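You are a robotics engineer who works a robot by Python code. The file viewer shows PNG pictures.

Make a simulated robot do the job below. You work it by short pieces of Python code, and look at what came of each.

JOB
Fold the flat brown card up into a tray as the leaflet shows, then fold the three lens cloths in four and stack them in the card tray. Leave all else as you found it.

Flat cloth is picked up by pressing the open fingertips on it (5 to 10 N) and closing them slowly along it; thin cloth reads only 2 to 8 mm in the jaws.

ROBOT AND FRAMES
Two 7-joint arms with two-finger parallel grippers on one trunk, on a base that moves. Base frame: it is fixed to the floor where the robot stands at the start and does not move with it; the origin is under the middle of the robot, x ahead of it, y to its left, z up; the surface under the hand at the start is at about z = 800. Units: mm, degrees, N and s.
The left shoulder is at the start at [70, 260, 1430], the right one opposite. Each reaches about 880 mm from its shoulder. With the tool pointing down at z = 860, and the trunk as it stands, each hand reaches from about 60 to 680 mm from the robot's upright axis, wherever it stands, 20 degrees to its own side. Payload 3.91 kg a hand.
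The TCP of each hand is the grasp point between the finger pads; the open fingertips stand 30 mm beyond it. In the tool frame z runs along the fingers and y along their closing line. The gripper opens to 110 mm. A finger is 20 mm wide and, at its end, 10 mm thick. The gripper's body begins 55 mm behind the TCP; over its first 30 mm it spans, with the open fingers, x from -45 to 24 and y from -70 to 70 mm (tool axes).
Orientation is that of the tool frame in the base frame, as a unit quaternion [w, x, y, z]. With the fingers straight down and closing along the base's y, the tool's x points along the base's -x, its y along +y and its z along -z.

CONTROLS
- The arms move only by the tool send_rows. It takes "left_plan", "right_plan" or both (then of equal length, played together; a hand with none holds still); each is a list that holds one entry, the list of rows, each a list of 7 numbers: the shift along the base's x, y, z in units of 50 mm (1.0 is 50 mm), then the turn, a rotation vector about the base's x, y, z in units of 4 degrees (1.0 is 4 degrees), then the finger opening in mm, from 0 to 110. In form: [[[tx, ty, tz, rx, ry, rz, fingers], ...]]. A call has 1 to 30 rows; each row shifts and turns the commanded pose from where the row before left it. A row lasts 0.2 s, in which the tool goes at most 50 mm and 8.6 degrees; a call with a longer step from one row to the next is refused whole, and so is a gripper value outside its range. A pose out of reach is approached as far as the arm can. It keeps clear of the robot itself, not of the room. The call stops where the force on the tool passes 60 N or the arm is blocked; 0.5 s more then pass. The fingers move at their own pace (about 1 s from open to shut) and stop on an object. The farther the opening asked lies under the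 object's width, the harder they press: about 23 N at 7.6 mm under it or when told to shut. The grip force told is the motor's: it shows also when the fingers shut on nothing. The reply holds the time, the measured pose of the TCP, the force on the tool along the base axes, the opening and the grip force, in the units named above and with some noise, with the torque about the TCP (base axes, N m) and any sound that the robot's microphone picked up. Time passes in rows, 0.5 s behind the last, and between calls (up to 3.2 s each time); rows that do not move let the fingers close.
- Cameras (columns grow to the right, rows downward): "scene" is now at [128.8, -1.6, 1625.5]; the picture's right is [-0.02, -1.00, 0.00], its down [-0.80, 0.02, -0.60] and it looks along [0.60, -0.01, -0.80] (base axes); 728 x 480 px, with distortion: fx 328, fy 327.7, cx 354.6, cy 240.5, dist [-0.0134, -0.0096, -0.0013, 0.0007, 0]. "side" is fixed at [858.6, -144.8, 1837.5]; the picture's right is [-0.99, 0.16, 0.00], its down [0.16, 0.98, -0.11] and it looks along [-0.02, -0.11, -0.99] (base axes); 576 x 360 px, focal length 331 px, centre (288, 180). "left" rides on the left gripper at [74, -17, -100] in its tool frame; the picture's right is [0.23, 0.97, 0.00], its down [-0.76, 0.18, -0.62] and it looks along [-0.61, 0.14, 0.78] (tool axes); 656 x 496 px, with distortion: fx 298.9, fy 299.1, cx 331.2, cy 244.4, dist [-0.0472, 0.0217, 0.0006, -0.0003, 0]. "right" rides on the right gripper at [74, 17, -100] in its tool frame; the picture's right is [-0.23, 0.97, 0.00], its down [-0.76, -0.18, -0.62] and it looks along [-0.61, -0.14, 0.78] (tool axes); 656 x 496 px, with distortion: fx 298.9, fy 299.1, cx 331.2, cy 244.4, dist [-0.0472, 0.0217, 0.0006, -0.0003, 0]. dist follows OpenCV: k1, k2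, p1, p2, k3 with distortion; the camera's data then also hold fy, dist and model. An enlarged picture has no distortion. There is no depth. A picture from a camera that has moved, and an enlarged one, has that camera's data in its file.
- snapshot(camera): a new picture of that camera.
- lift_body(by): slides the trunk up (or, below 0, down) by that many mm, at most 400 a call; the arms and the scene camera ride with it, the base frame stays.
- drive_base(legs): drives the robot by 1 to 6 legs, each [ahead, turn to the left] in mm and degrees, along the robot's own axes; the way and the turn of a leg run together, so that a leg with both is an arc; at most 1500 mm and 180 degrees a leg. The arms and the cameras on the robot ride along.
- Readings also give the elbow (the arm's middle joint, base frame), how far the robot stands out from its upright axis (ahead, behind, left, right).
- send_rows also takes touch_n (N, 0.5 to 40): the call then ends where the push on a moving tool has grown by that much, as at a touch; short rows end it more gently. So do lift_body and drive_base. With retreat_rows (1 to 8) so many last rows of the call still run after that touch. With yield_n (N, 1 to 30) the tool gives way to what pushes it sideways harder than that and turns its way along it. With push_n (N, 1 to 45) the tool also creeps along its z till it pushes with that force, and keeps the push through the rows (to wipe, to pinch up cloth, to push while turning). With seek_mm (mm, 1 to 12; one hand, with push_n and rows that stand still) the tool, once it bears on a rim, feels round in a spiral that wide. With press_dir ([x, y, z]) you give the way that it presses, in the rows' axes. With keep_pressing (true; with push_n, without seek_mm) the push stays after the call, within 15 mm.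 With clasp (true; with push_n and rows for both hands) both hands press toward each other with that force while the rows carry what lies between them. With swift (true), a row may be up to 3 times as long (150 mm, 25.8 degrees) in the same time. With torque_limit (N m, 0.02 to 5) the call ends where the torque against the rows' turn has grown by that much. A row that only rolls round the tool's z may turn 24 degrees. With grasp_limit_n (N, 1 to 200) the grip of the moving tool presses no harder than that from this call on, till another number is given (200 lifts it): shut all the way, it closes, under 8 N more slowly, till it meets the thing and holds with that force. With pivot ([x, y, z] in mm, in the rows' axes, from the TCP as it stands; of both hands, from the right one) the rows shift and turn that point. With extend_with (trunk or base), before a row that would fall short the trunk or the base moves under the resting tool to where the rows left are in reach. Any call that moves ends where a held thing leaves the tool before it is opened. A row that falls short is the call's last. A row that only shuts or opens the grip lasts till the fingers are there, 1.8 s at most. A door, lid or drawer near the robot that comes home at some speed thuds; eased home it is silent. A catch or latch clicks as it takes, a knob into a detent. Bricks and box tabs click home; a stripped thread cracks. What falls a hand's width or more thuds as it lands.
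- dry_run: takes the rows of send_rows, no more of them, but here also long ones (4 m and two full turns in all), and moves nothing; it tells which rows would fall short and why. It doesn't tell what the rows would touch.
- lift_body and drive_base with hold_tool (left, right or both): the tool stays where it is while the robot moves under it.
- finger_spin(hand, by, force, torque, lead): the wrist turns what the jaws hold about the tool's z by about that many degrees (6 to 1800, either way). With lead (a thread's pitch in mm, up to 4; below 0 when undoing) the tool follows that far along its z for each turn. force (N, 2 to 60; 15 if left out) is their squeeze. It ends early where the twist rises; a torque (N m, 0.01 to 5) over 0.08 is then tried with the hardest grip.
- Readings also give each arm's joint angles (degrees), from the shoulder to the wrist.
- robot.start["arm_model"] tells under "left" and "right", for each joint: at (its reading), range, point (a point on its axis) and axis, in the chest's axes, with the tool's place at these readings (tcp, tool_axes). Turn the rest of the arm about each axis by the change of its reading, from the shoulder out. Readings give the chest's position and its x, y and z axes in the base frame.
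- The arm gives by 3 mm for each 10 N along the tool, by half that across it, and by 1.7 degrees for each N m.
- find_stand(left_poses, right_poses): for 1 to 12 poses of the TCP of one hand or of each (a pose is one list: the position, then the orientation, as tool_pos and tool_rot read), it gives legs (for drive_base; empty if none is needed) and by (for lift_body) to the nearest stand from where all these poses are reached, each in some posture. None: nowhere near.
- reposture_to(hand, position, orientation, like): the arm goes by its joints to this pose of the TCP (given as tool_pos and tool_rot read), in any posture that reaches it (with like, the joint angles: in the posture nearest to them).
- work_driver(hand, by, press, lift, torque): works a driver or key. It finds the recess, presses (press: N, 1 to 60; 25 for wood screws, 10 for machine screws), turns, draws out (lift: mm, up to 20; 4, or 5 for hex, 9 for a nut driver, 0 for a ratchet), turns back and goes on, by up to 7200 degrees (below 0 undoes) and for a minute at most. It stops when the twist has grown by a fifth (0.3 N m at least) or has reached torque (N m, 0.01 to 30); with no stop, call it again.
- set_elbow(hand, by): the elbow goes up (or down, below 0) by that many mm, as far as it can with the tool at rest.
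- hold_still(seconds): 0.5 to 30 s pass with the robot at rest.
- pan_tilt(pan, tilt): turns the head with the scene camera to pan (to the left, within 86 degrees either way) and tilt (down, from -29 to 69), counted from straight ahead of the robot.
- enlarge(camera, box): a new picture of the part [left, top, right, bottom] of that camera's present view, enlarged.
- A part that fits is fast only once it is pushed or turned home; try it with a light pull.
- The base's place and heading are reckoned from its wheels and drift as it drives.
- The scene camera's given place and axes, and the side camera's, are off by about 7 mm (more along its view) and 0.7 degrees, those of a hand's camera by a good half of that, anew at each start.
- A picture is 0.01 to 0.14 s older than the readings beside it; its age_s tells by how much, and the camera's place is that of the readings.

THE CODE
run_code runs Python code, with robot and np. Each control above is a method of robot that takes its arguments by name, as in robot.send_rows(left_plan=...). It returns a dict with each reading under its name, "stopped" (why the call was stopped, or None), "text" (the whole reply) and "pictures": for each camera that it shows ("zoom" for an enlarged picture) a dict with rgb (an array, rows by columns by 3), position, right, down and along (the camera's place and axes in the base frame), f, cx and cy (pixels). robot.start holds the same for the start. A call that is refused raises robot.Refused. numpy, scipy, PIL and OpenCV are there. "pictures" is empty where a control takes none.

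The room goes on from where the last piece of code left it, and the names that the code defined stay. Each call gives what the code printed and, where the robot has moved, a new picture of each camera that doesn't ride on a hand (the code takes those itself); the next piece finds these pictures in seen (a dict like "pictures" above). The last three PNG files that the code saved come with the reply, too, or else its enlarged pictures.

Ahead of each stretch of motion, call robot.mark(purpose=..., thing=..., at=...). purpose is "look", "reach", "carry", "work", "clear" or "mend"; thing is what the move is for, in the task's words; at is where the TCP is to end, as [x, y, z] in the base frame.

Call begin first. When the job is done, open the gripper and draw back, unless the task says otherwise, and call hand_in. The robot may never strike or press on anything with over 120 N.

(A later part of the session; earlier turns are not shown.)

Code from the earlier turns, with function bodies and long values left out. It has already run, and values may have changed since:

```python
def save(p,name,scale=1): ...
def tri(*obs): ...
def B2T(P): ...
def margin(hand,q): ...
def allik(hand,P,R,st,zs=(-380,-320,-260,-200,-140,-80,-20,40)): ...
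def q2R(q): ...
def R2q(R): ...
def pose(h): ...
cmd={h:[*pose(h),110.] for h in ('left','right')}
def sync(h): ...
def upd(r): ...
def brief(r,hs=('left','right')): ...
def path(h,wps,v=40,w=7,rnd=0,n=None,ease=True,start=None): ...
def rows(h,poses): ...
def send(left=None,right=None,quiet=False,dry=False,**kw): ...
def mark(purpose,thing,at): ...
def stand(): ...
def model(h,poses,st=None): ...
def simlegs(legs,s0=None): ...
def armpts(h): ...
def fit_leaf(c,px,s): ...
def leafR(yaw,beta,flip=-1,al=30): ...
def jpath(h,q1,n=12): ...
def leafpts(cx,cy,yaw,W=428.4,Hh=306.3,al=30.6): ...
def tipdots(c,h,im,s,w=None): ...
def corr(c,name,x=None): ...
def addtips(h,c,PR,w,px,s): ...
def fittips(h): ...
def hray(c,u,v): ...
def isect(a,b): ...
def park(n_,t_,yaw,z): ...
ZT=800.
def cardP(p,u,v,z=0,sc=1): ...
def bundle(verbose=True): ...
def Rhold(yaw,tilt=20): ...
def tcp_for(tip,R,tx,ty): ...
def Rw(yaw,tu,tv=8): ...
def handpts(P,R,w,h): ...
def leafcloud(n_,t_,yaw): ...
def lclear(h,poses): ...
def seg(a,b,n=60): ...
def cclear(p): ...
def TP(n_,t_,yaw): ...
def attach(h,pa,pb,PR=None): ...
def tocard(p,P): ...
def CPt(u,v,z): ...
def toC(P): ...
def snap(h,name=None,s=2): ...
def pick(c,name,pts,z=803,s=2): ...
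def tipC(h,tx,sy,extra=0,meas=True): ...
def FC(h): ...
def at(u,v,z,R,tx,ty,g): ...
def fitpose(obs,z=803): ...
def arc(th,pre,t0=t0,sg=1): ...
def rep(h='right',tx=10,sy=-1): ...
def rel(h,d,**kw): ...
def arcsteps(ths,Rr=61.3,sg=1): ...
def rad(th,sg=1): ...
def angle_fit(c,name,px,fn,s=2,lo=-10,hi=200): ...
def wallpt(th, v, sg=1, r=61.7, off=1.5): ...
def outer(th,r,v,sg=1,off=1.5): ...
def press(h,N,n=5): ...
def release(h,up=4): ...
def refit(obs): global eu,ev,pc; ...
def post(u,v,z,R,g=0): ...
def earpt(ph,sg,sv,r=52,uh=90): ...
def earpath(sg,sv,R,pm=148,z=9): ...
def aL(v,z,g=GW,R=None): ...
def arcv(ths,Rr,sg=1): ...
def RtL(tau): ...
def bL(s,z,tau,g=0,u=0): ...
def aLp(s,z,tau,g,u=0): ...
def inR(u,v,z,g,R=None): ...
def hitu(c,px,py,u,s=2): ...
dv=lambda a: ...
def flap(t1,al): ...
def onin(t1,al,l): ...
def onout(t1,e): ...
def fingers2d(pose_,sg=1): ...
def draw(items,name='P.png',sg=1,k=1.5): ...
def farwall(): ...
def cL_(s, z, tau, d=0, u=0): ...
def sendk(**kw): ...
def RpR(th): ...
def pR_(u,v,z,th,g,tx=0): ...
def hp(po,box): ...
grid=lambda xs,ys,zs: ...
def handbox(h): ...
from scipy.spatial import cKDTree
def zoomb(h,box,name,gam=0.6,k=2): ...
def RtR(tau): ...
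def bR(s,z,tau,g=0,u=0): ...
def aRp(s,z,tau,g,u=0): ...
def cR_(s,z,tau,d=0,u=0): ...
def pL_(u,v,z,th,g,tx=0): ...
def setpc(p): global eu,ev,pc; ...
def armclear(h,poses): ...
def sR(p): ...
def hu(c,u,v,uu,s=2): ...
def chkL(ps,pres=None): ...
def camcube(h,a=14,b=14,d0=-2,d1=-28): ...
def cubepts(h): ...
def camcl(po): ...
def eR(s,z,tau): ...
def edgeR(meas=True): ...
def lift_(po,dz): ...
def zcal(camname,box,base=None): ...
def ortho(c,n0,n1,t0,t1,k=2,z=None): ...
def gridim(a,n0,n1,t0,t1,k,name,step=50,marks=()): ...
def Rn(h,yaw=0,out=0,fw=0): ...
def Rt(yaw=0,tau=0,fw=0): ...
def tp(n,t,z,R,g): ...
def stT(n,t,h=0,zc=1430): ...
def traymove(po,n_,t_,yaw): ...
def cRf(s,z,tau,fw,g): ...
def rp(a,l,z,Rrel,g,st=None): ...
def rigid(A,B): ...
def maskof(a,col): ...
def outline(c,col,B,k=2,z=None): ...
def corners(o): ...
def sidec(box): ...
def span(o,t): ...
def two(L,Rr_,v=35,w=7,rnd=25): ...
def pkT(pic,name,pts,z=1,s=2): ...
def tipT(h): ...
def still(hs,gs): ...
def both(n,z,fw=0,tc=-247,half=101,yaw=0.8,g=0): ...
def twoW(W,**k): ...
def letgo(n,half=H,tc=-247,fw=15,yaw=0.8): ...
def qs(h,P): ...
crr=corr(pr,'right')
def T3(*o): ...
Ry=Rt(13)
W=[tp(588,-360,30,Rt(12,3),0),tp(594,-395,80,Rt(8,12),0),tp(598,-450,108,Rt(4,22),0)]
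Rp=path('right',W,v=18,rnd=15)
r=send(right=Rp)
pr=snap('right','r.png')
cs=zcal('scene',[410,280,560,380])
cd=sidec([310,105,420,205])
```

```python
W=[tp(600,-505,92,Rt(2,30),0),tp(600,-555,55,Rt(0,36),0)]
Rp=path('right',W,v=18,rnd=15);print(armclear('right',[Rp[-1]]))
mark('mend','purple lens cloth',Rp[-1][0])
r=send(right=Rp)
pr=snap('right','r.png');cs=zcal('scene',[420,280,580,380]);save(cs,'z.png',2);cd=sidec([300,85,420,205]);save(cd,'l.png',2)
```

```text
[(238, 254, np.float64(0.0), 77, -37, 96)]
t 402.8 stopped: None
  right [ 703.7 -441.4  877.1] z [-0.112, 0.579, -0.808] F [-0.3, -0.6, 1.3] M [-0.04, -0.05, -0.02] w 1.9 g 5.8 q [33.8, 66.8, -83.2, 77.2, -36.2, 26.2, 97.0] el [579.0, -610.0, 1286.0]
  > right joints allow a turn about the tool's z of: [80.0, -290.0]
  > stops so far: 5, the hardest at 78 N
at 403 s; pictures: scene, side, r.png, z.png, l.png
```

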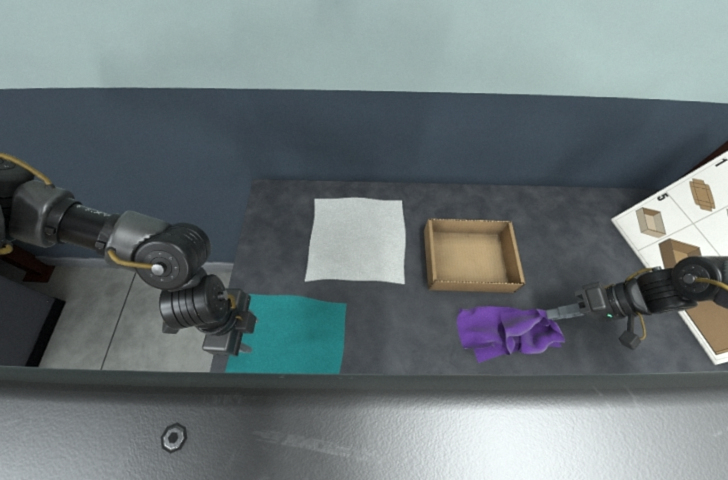

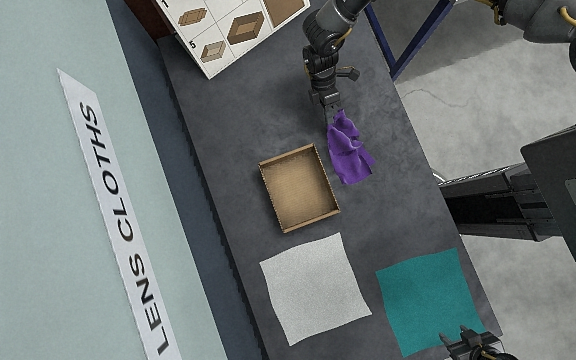

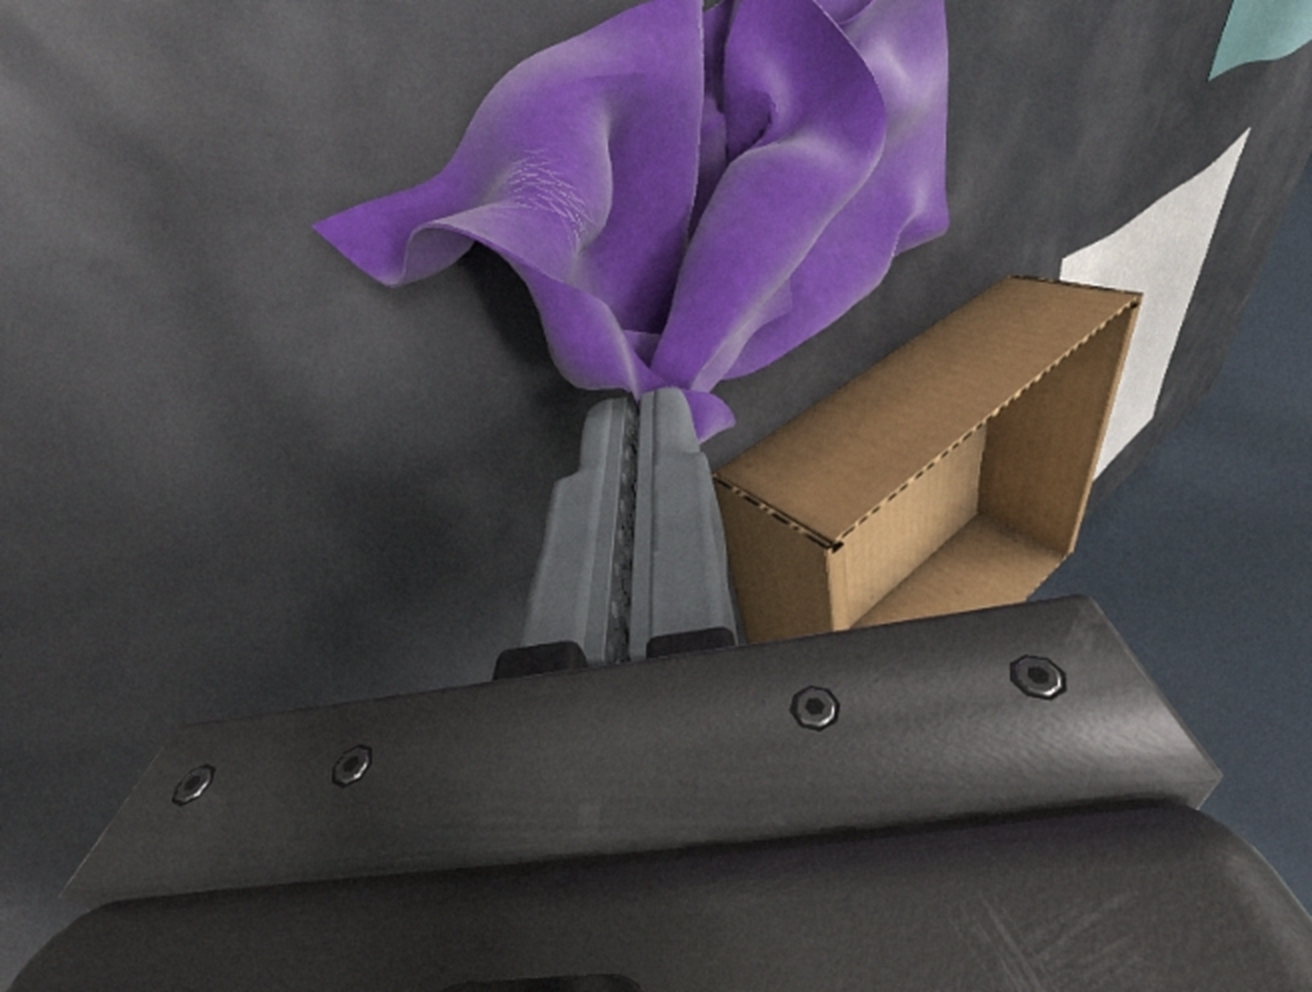

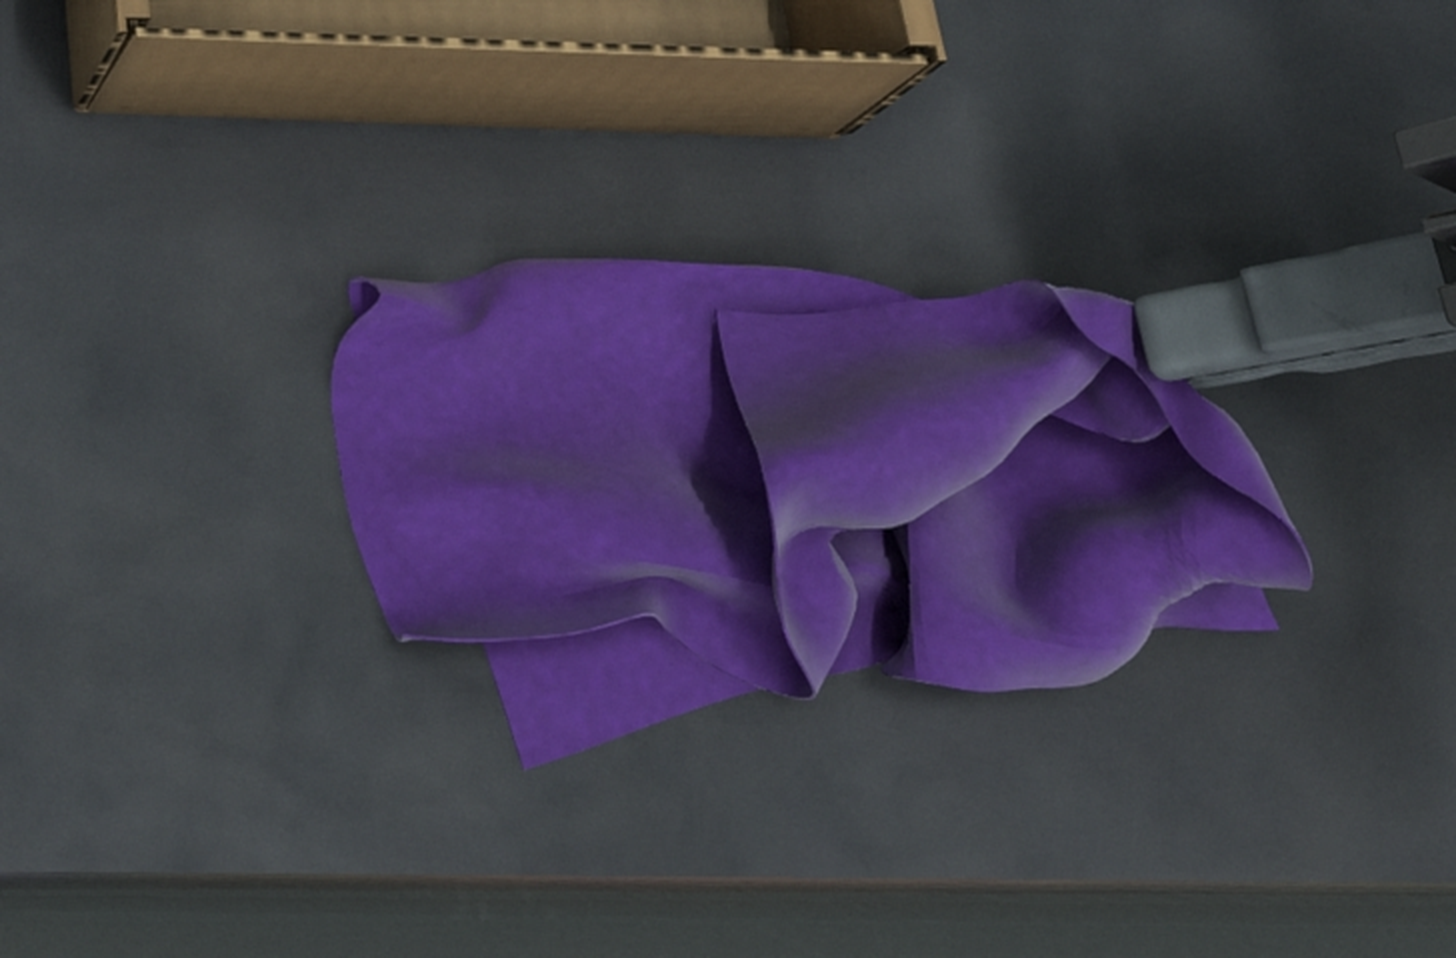

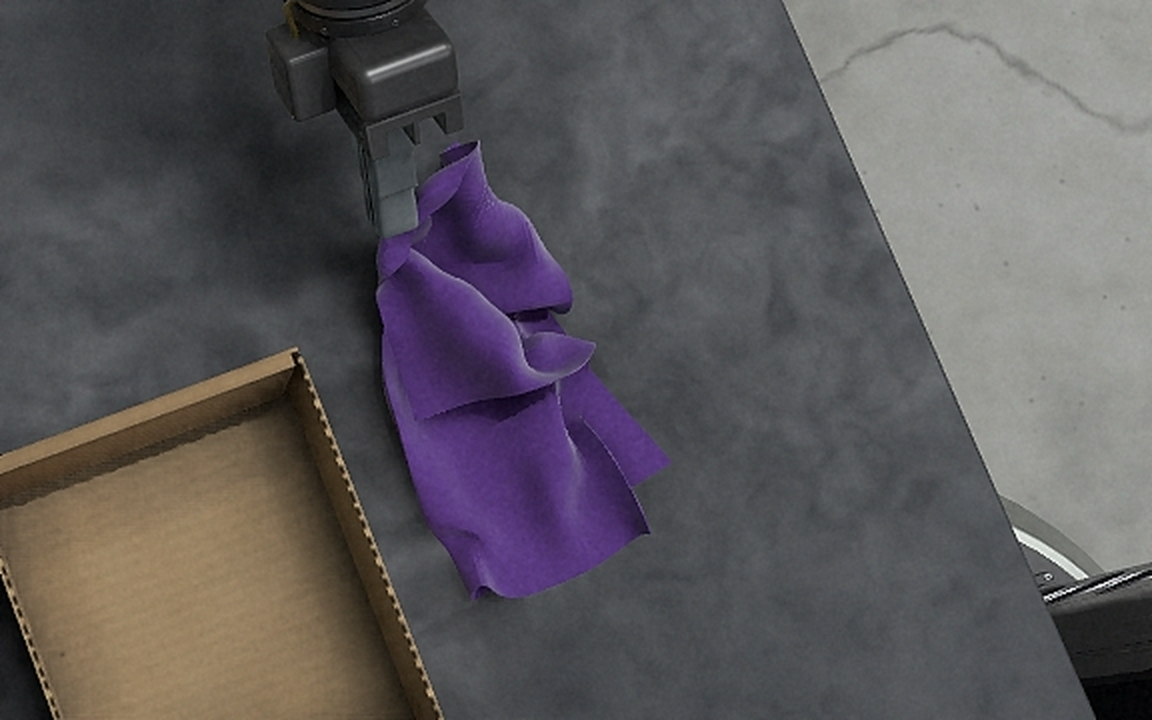

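```python
print('c4',T3((cs,525,768,2),(cd,668,465,2)),'c1',T3((cs,1278,630,2),(corr(pr,'right'),313,228,2)),'c3',T3((cs,402,638,2),(cd,650,532,2)))
W=[tp(600,-562,42,Rt(0,36),0),tp(600,-564,40,Rt(0,36),30),tp(600,-574,52,Rt(0,35),36),tp(585,-590,95,Rt(25,24),36)]
Rp=[W[0],W[1],W[1],W[2]]+path('right',[W[3]],v=20,start=W[2],ease=False)
mark('mend','purple lens cloth',Rp[-1][0])
r=send(right=Rp)
pr=snap('right','r.png');cs=zcal('scene',[420,280,580,380]);save(cs,'z.png',2);cd=sidec([300,85,420,205])
B=(430,650,-620,-310);gridim(ortho(cd,*B,4,ZT+1),*B,4,'P.png',step=20)
```

```text
c4 ([499.4, -393.8, -1.3], [0.4, 0.4]) c1 ([540.9, -597.3, -1.7], [0.4, 0.4]) c3 ([527.3, -362.6, 14.1], [0.9, 0.9])
t 404.9 stopped: None
  right [ 699.8 -471.   920.8] z [-0.238, 0.329, -0.914] F [-0.3, -0.8, 1.0] M [0.06, -0.07, -0.04] w 35.5 g 0.1 q [47.2, 70.0, -88.7, 85.9, -54.0, 12.7, 78.0] el [595.0, -616.0, 1324.0]
  > right joints allow a turn about the tool's z of: [100.0, -260.0]
  > stops so far: 5, the hardest at 78 N
at 405 s; pictures: scene, side, r.png, z.png, P.png
```

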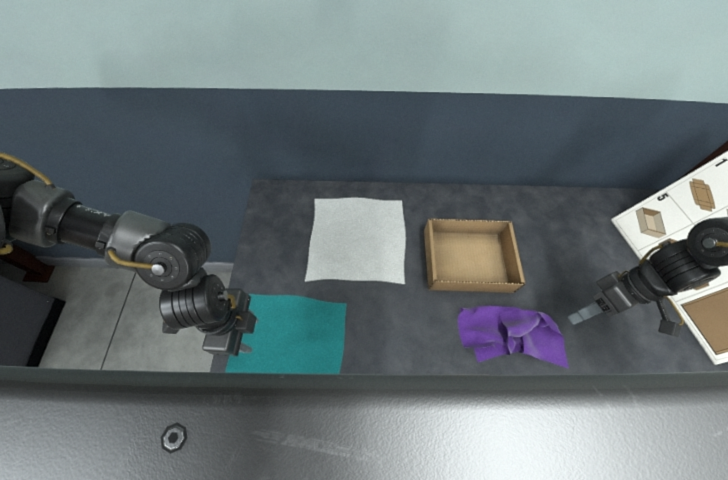

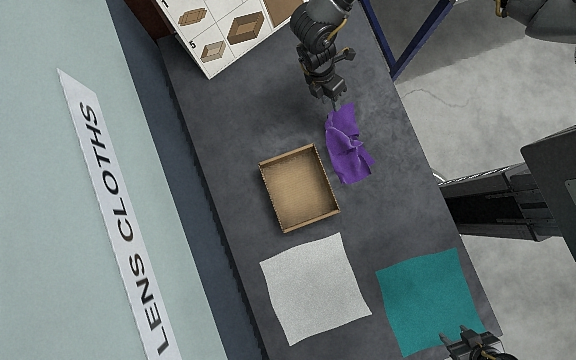

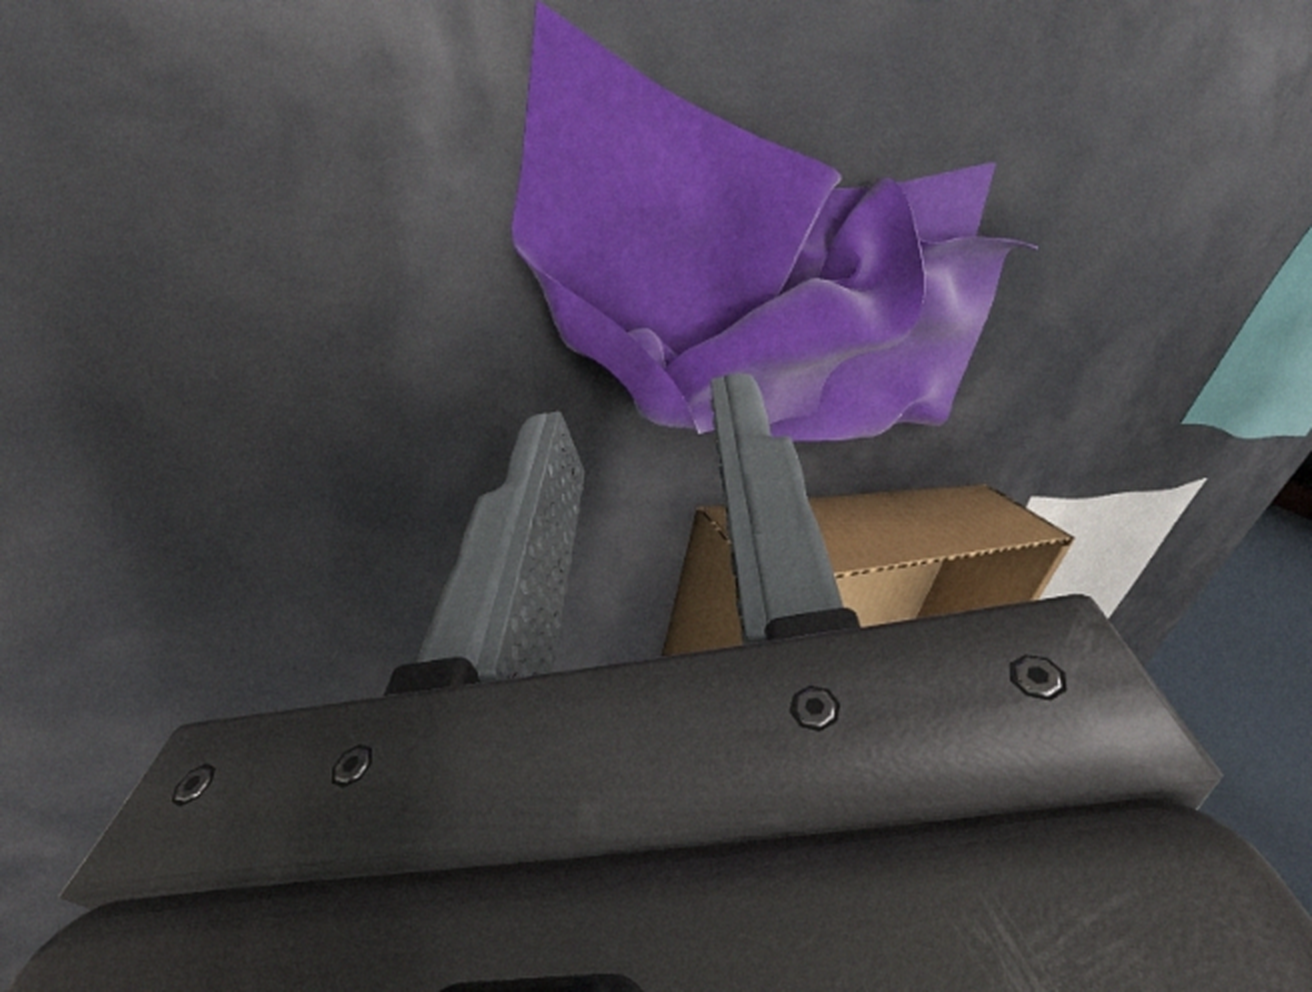

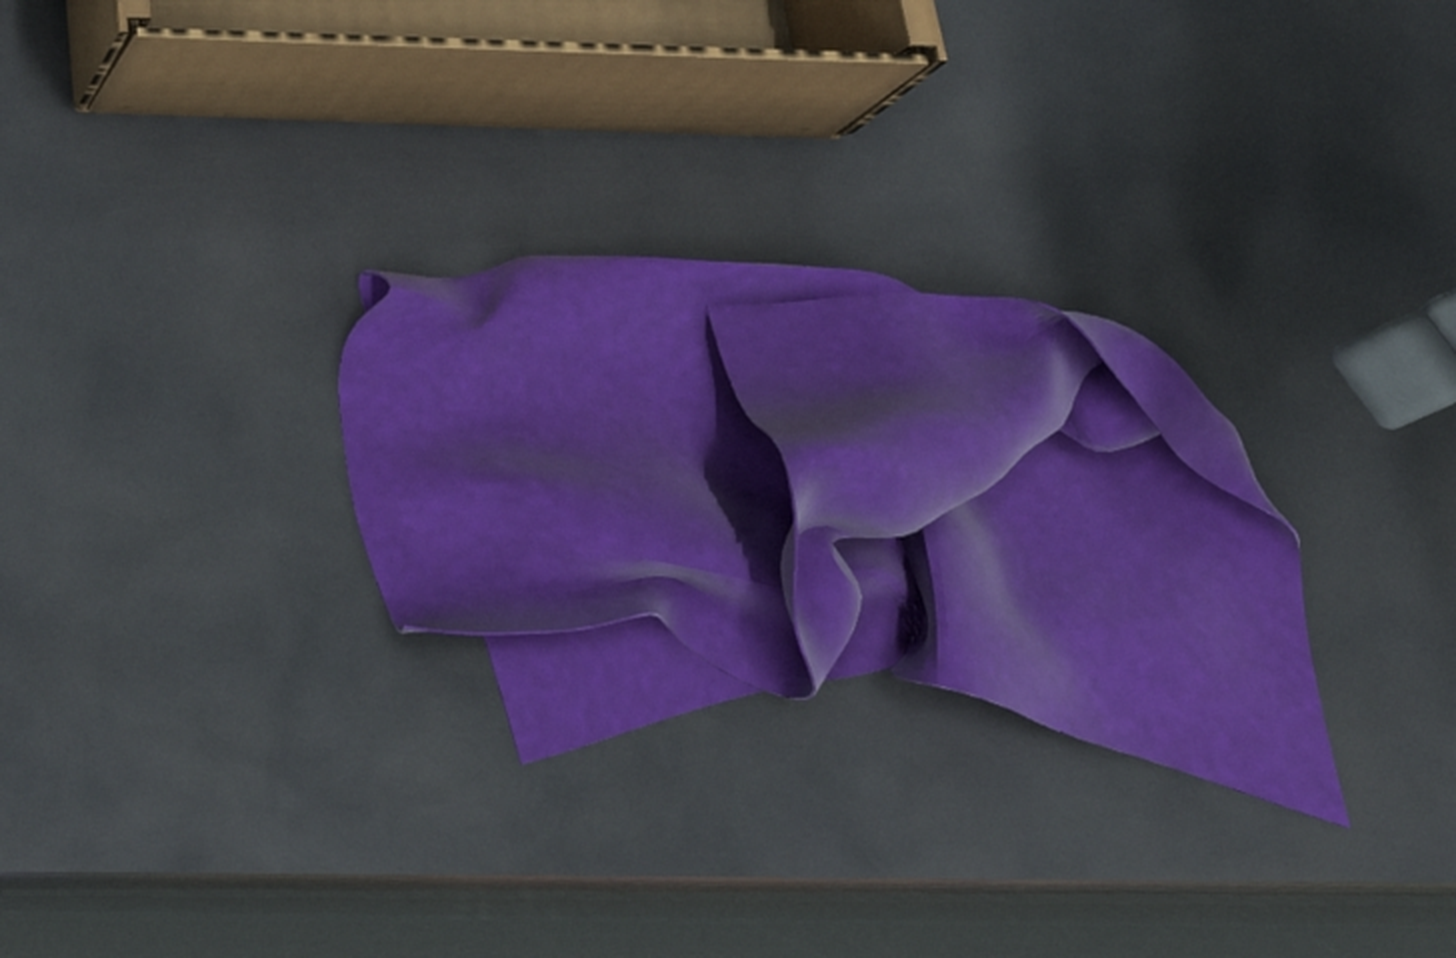

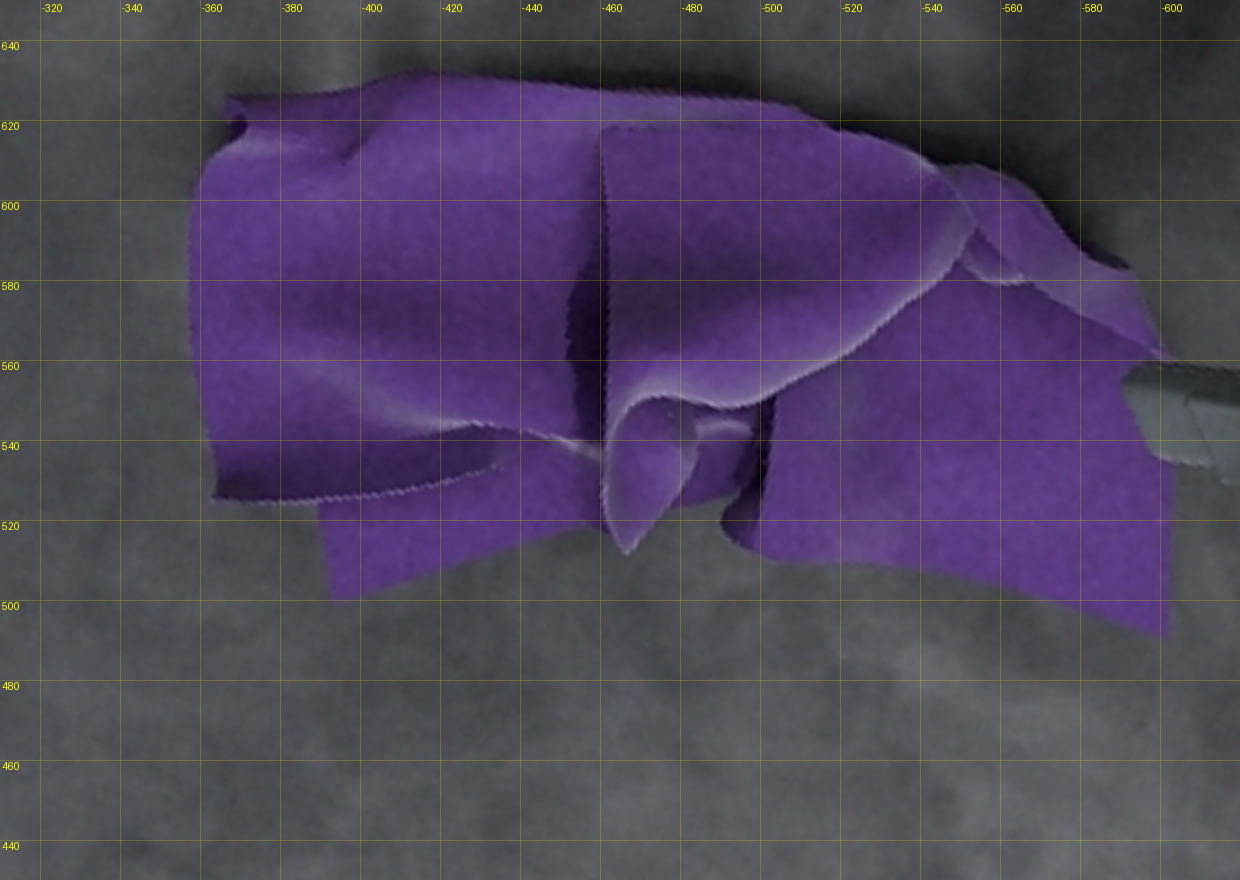

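```python
print(pkT(pr,'right',[(538,2),(995,163),(700,120),(520,200)],1))
Rr1=Rn('right',9);c1=(520,-581)
gR=[tp(535,-588,50,Rn('right',0,6),36),tp(*c1,8,Rr1,36)]
RL=Rn('left',0,28)
gL=[tp(520,-200,95,Rn('left',0,18),10),tp(511,-395,45,RL,0),tp(510,-402,10,RL,0)]
pl2=two(gL,gR,v=32);print(len(pl2['left']))
print([np.round(q).astype(int).tolist() for q,*_ in model('left',pl2['left'][::4]+[gL[-1]])],armclear('right',pl2['right'][::5]+[gR[-1]]))
r=send(**pl2,dry=True)
def gap(l,r_): return round(float(cKDTree(np.array([l[0]+l[1]@np.array(b) for b in handbox('left')])).query(np.array([r_[0]+r_[1]@np.array(b) for b in handbox('right')]))[0].min()))
print(gap(gL[-1],gR[-1]))
```

```text
[[492.1, -602.9], [500.3, -395.9], [511.7, -544.8], [545.7, -604.7]]
19
[[66, 36, -121, 127, -54, -41, 77], [63, 18, -117, 121, -57, -42, 90], [59, 3, -113, 109, -57, -40, 94], [54, -10, -113, 90, -48, -36, 85], [45, -22, -113, 63, -35, -28, 68], [31, -22, -96, 50, -32, -33, 41]] [(261, 282, np.float64(0.0), 86, -54, 76), (269, 295, np.float64(0.0), 92, -50, 60), (287, 307, np.float64(0.0), 98, -43, 41), (281, 315, np.float64(0.0), 102, -33, 19), (283, 320, np.float64(0.0), 100, -30, 12)]
left hand would fall short: row 16, 17, 18, 19 (row 16: the arm would meet the robot's body; short by 6.0 mm and 0.0 degrees; the last pose is in reach with the trunk moved by -700.0 mm; with extend_with the robot looks for a place from which the rows are in reach)
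127
at 405 s; pictures: scene, side
```

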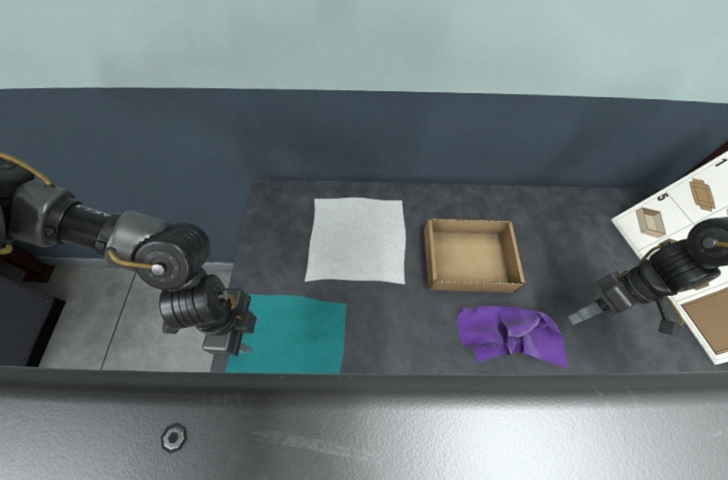

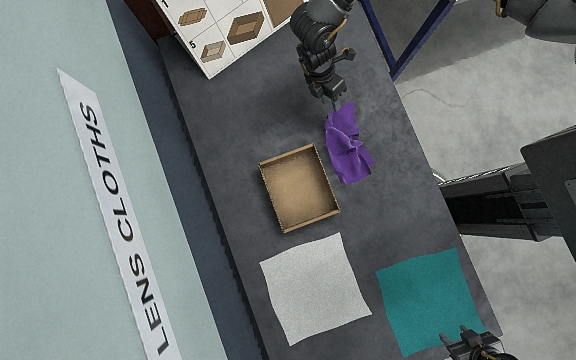

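```python
for out,fw in ((40,0),(40,12),(46,10)):
    RL=Rn('left',0,out,fw)
    gL=[tp(520,-200,95,Rn('left',0,out*.6,fw/2),10),tp(511,-392,45,RL,0),tp(510,-396,14,RL,0)]
    pl2=two(gL,gR,v=32);print(out,fw,np.round(model('left',[gL[-1]])[0][0]),round(hp(gL[-1],cubepts('left'))[:,2].min()));r=send(**pl2,dry=True)
```

```text
40 0 [  40.  -18. -119.   60.  -14.  -19.   59.] 52
left hand would fall short: row 17, 18 (row 17: the arm would meet the robot's body; short by 6.0 mm and 0.0 degrees; the last pose is in reach with the trunk moved by -50.0 mm; with extend_with the robot looks for a place from which the rows are in reach)
40 12 [  41.  -19. -114.   53.  -22.   -6.   63.] 53
left hand would fall short: row 17, 18 (row 17: the arm would meet the robot's body; short by 9.0 mm and 0.0 degrees; the last pose is in reach with the trunk moved by -50.0 mm; with extend_with the robot looks for a place from which the rows are in reach)
46 10 [  38.  -16. -115.   55.  -14.   -5.   59.] 38
left hand would fall short: row 18 (row 18: the arm would meet the robot's body; short by 7.0 mm and 0.0 degrees; the last pose is in reach with the trunk moved by -50.0 mm; with extend_with the robot looks for a place from which the rows are in reach)
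at 405 s; pictures: scene, side
```

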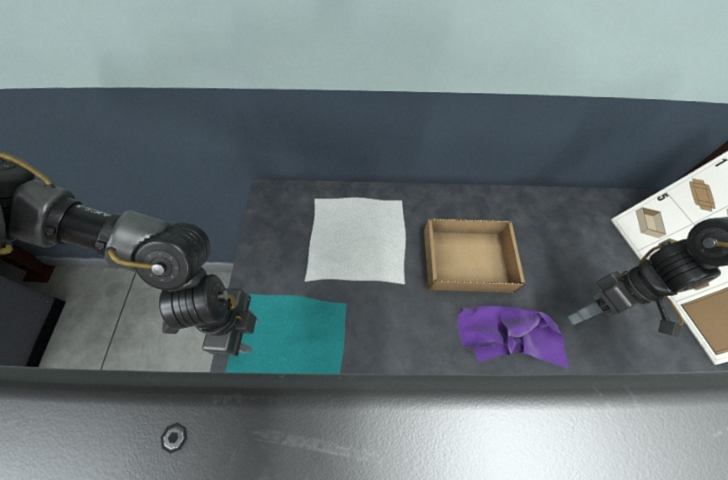

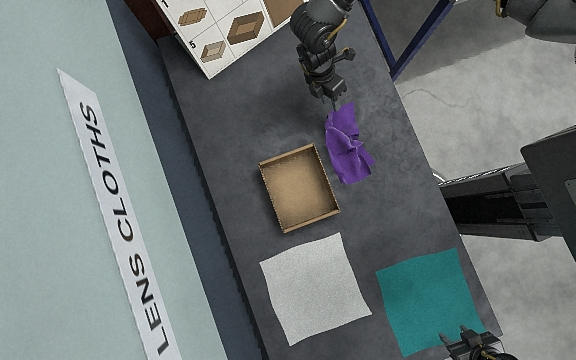

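```python
Rd=Rn('right',-10)
Rp=path('right',[tp(520,-440,70,Rn('right',-14,4),0),tp(510,-405,30,Rd,0),tp(510,-405,7,Rd,0)],v=28,rnd=12)
mark('mend','purple lens cloth',Rp[-1][0])
r=send(right=Rp,quiet=True);print(tipT('right'),r['right_gripper_width'])
D=path('right',[tp(490,-330,7,Rd,0),tp(485,-185,7,Rd,0)],v=20,rnd=20)
r=send(right=[tuple(cmd['right'])]*4+D,dry=True);assert 'every row' in r['text']
mark('mend','purple lens cloth',D[-1][0])
r=send(right=[tuple(cmd['right'])]*4+D,push_n=5)
print(tipT('right'))
pr=snap('right','r.png');cs=zcal('scene',[360,280,520,380]);save(cs,'z.png',2);cd=sidec([330,130,460,260])
B=(380,650,-480,-130);gridim(ortho(cd,*B,3.5,ZT+1),*B,3.5,'P.png',step=20)
```

```text
[ 510.9 -405.1    5.2] 0.0
every row is in reach
t 412.0 stopped: None
  right [513.2 -84.6 831.6] z [-0.004, 0.007, -1.0] F [-0.4, -1.6, 4.8] M [0.08, -0.04, -0.01] w 0.0 g 16.9 q [35.1, 11.9, -96.2, 97.3, -76.4, -55.3, 92.9] el [622.0, -305.0, 1120.0]
  > right joints allow a turn about the tool's z of: [80.0, -290.0]
  > stops so far: 5, the hardest at 78 N
[ 485.6 -185.8    1.6]
at 412 s; pictures: scene, side, r.png, z.png, P.png
```

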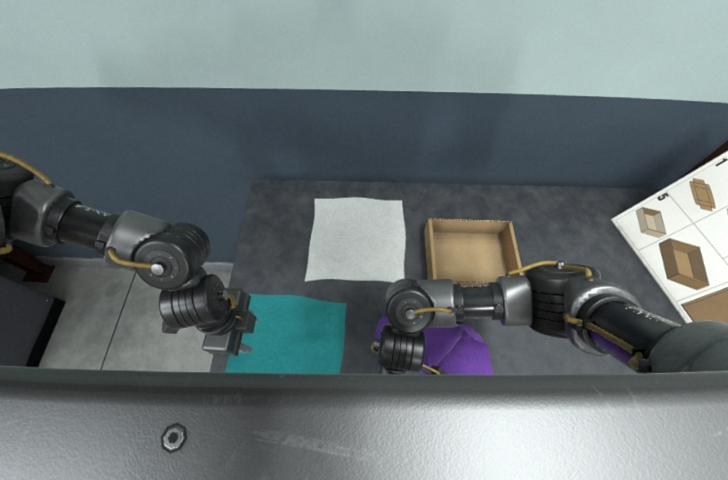

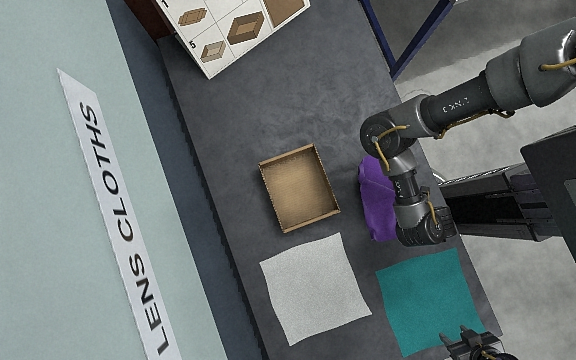

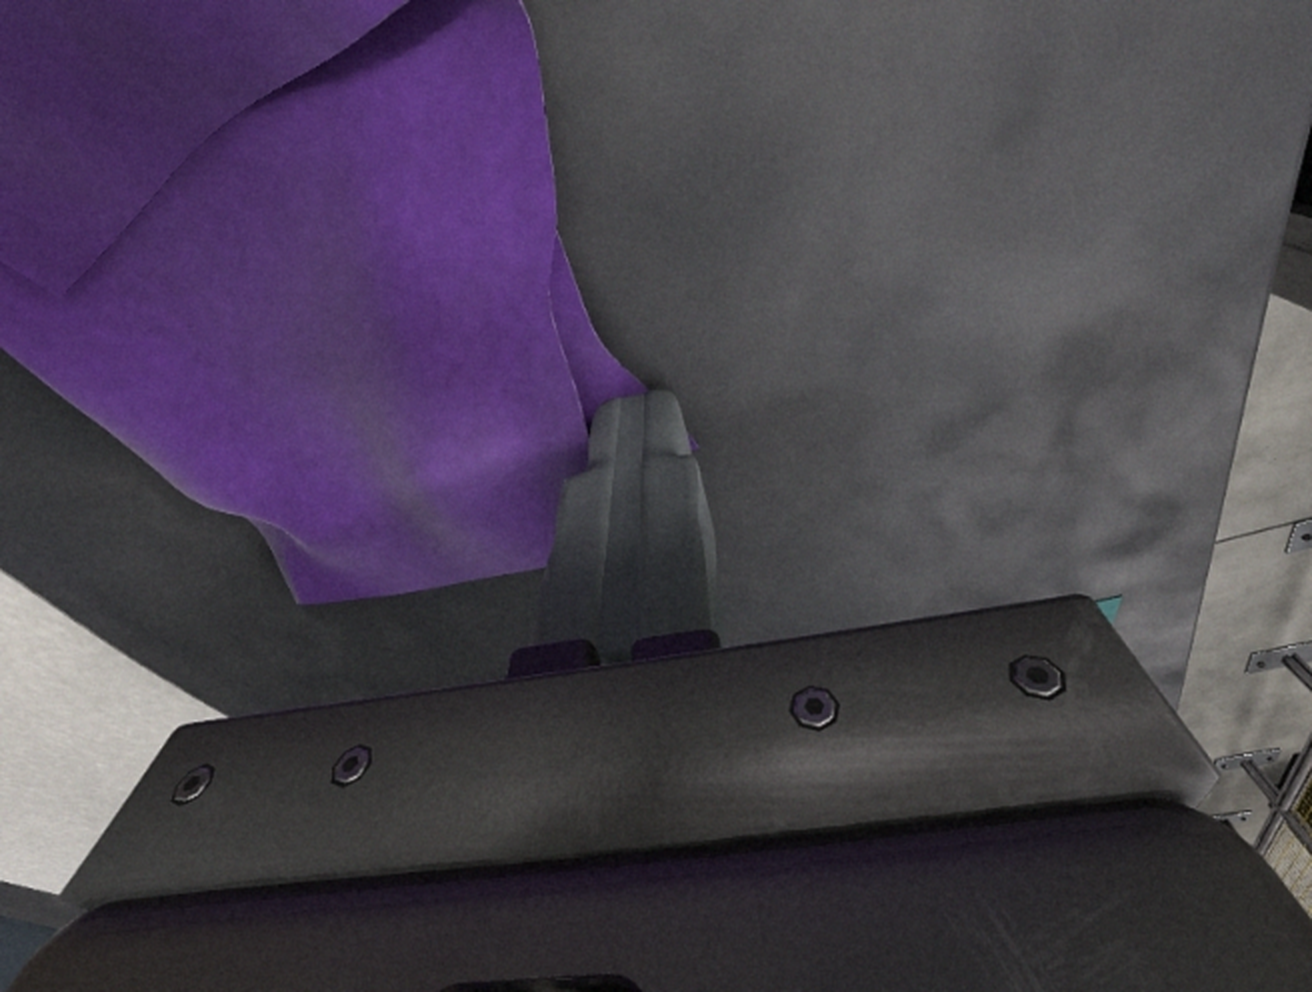

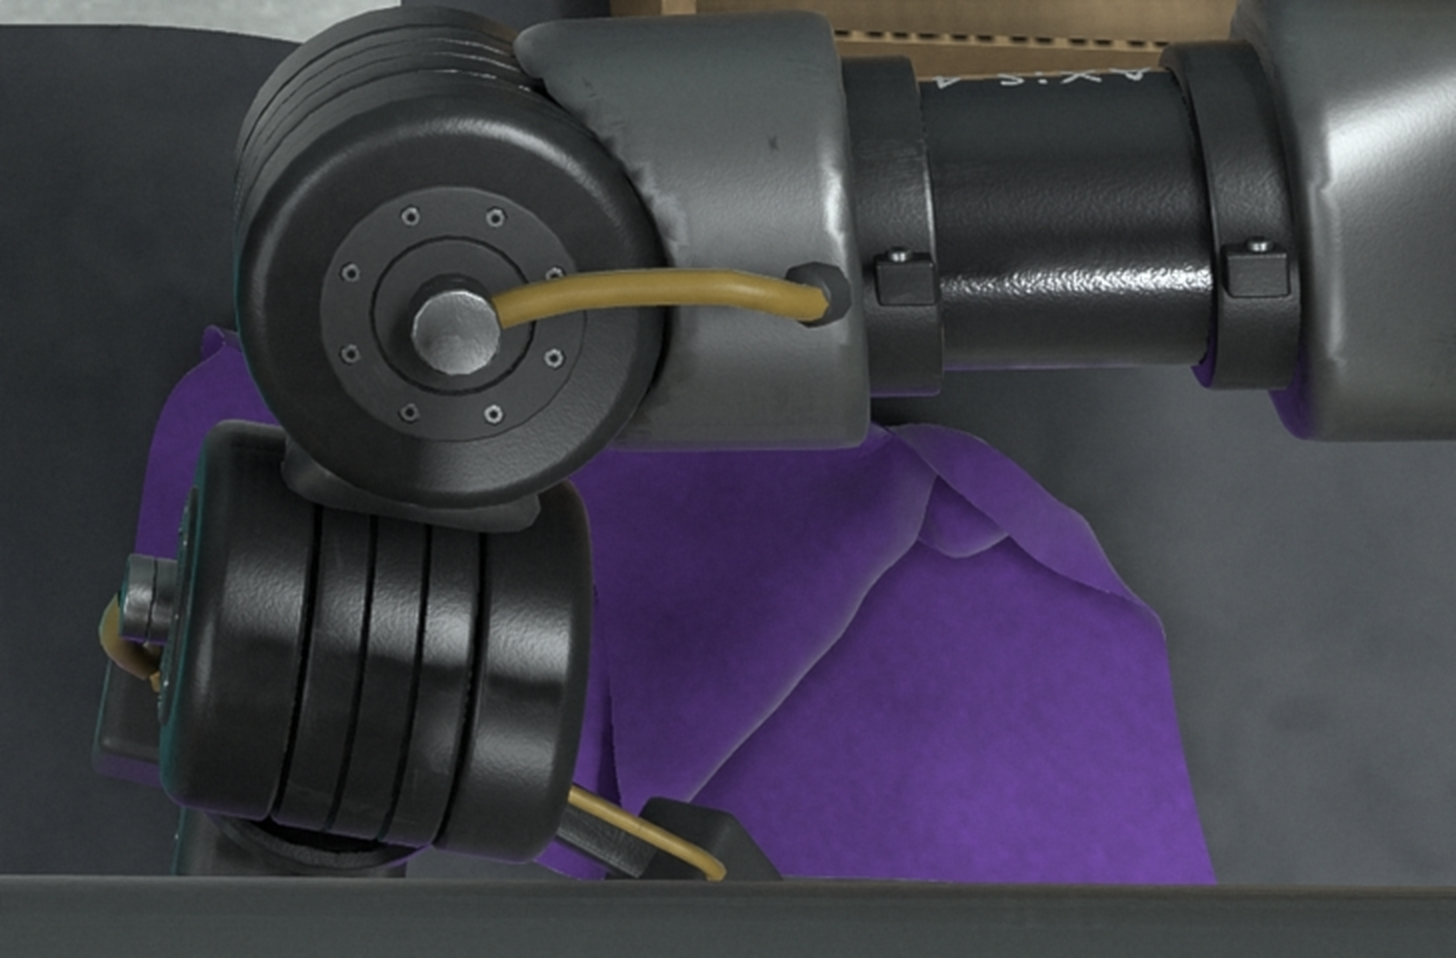

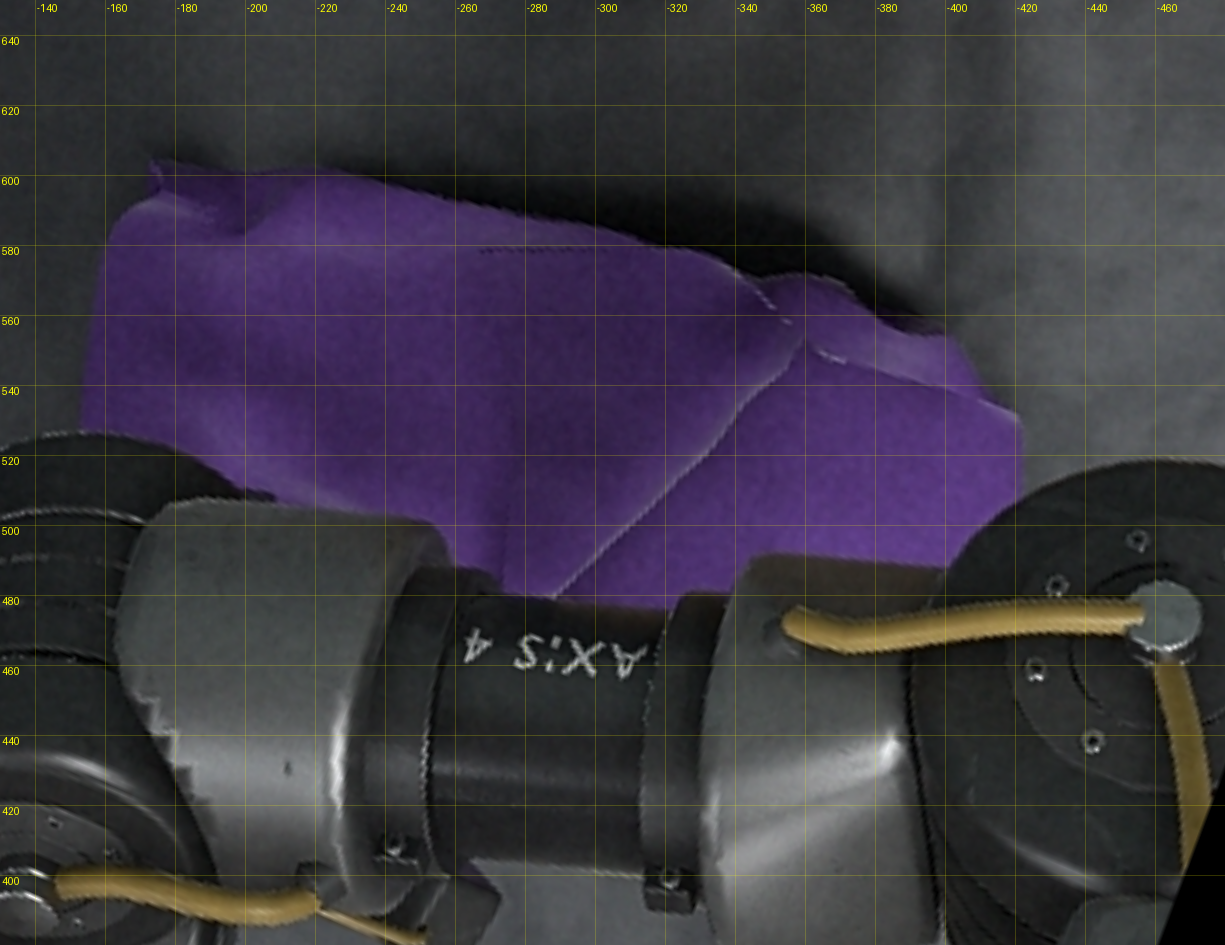

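```python
print(pkT(pr,'right',[(700,445),(640,385),(557,235)],1),pkT(pr,'right',[(585,420),(552,290),(545,100)],6))
Rd2=Rn('right',-6)
W=[tp(484,-186,12,Rd,0),tp(490,-188,28,Rd,0),tp(508,-190,32,Rd2,0),tp(518,-190,20,Rd2,0),tp(518,-190,7,Rd2,0)]
mark('mend','purple lens cloth',tp(566,-190,2,Rd2,0)[0])
r=send(right=W,quiet=True);print(tipT('right'))
D=path('right',[tp(566,-190,tipT('right')[2],Rd2,0)],n=6)
r=send(right=[tuple(cmd['right'])]*3+D,push_n=4,quiet=True);print(tipT('right'),r['right_wrist_force'])
Rp=path('right',[tp(566,-192,30,Rd2,0),tp(540,-290,75,Rn('right',-3,4),20),tp(490,-408,55,Rn('right',0),36)],v=28,rnd=15)
Lp=path('left',[tp(500,-60,90,Rn('left',0,4),40),tp(498,-185,55,Rn('left',0),36)],n=len(Rp),rnd=20)
r=send(left=Lp,right=Rp,dry=True);assert 'every row' in r['text'];print(min(gap(a,b) for a,b in zip(Lp,Rp)))
mark('mend','purple lens cloth',Rp[-1][0])
r=send(left=Lp,right=Rp)
pl=snap('left','l.png');pr=snap('right','r.png');cd=sidec([330,130,460,260])
B=(380,680,-480,-130);gridim(ortho(cd,*B,3.2,ZT+1),*B,3.2,'P.png',step=20)
```

```text
[[474.3, -174.8], [481.0, -196.5], [481.9, -234.3]] [[495.5, -195.8], [486.9, -226.2], [471.4, -255.6]]
[ 518.2 -190.2    5.8]
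[ 566.2 -189.6    2.3] [-1.1, -0.9, 4.3]
every row is in reach
123
t 418.6 stopped: None
  left [525.5 -81.4 888. ] z [-0.003, -0.0, -1.0] F [0.0, -0.4, 0.1] M [0.06, -0.02, 0.01] w 36.5 g 0.0 q [56.8, -16.9, -118.4, 88.4, -71.4, -31.0, 106.6] el [596.0, 133.0, 1224.0]
  right [ 562.6 -302.2  884.3] z [0.0, -0.0, -1.0] F [-0.2, -1.0, 0.9] M [0.14, -0.03, 0.01] w 35.0 g 0.0 q [47.4, 48.6, -110.3, 121.5, -52.8, -49.8, 62.2] el [651.0, -521.0, 1239.0]
  > left joints allow a turn about the tool's z of: [60.0, -70.0]
  > right joints allow a turn about the tool's z of: [110.0, -240.0]
  > stops so far: 5, the hardest at 78 N
at 419 s; pictures: scene, side, l.png, r.png, P.png
```

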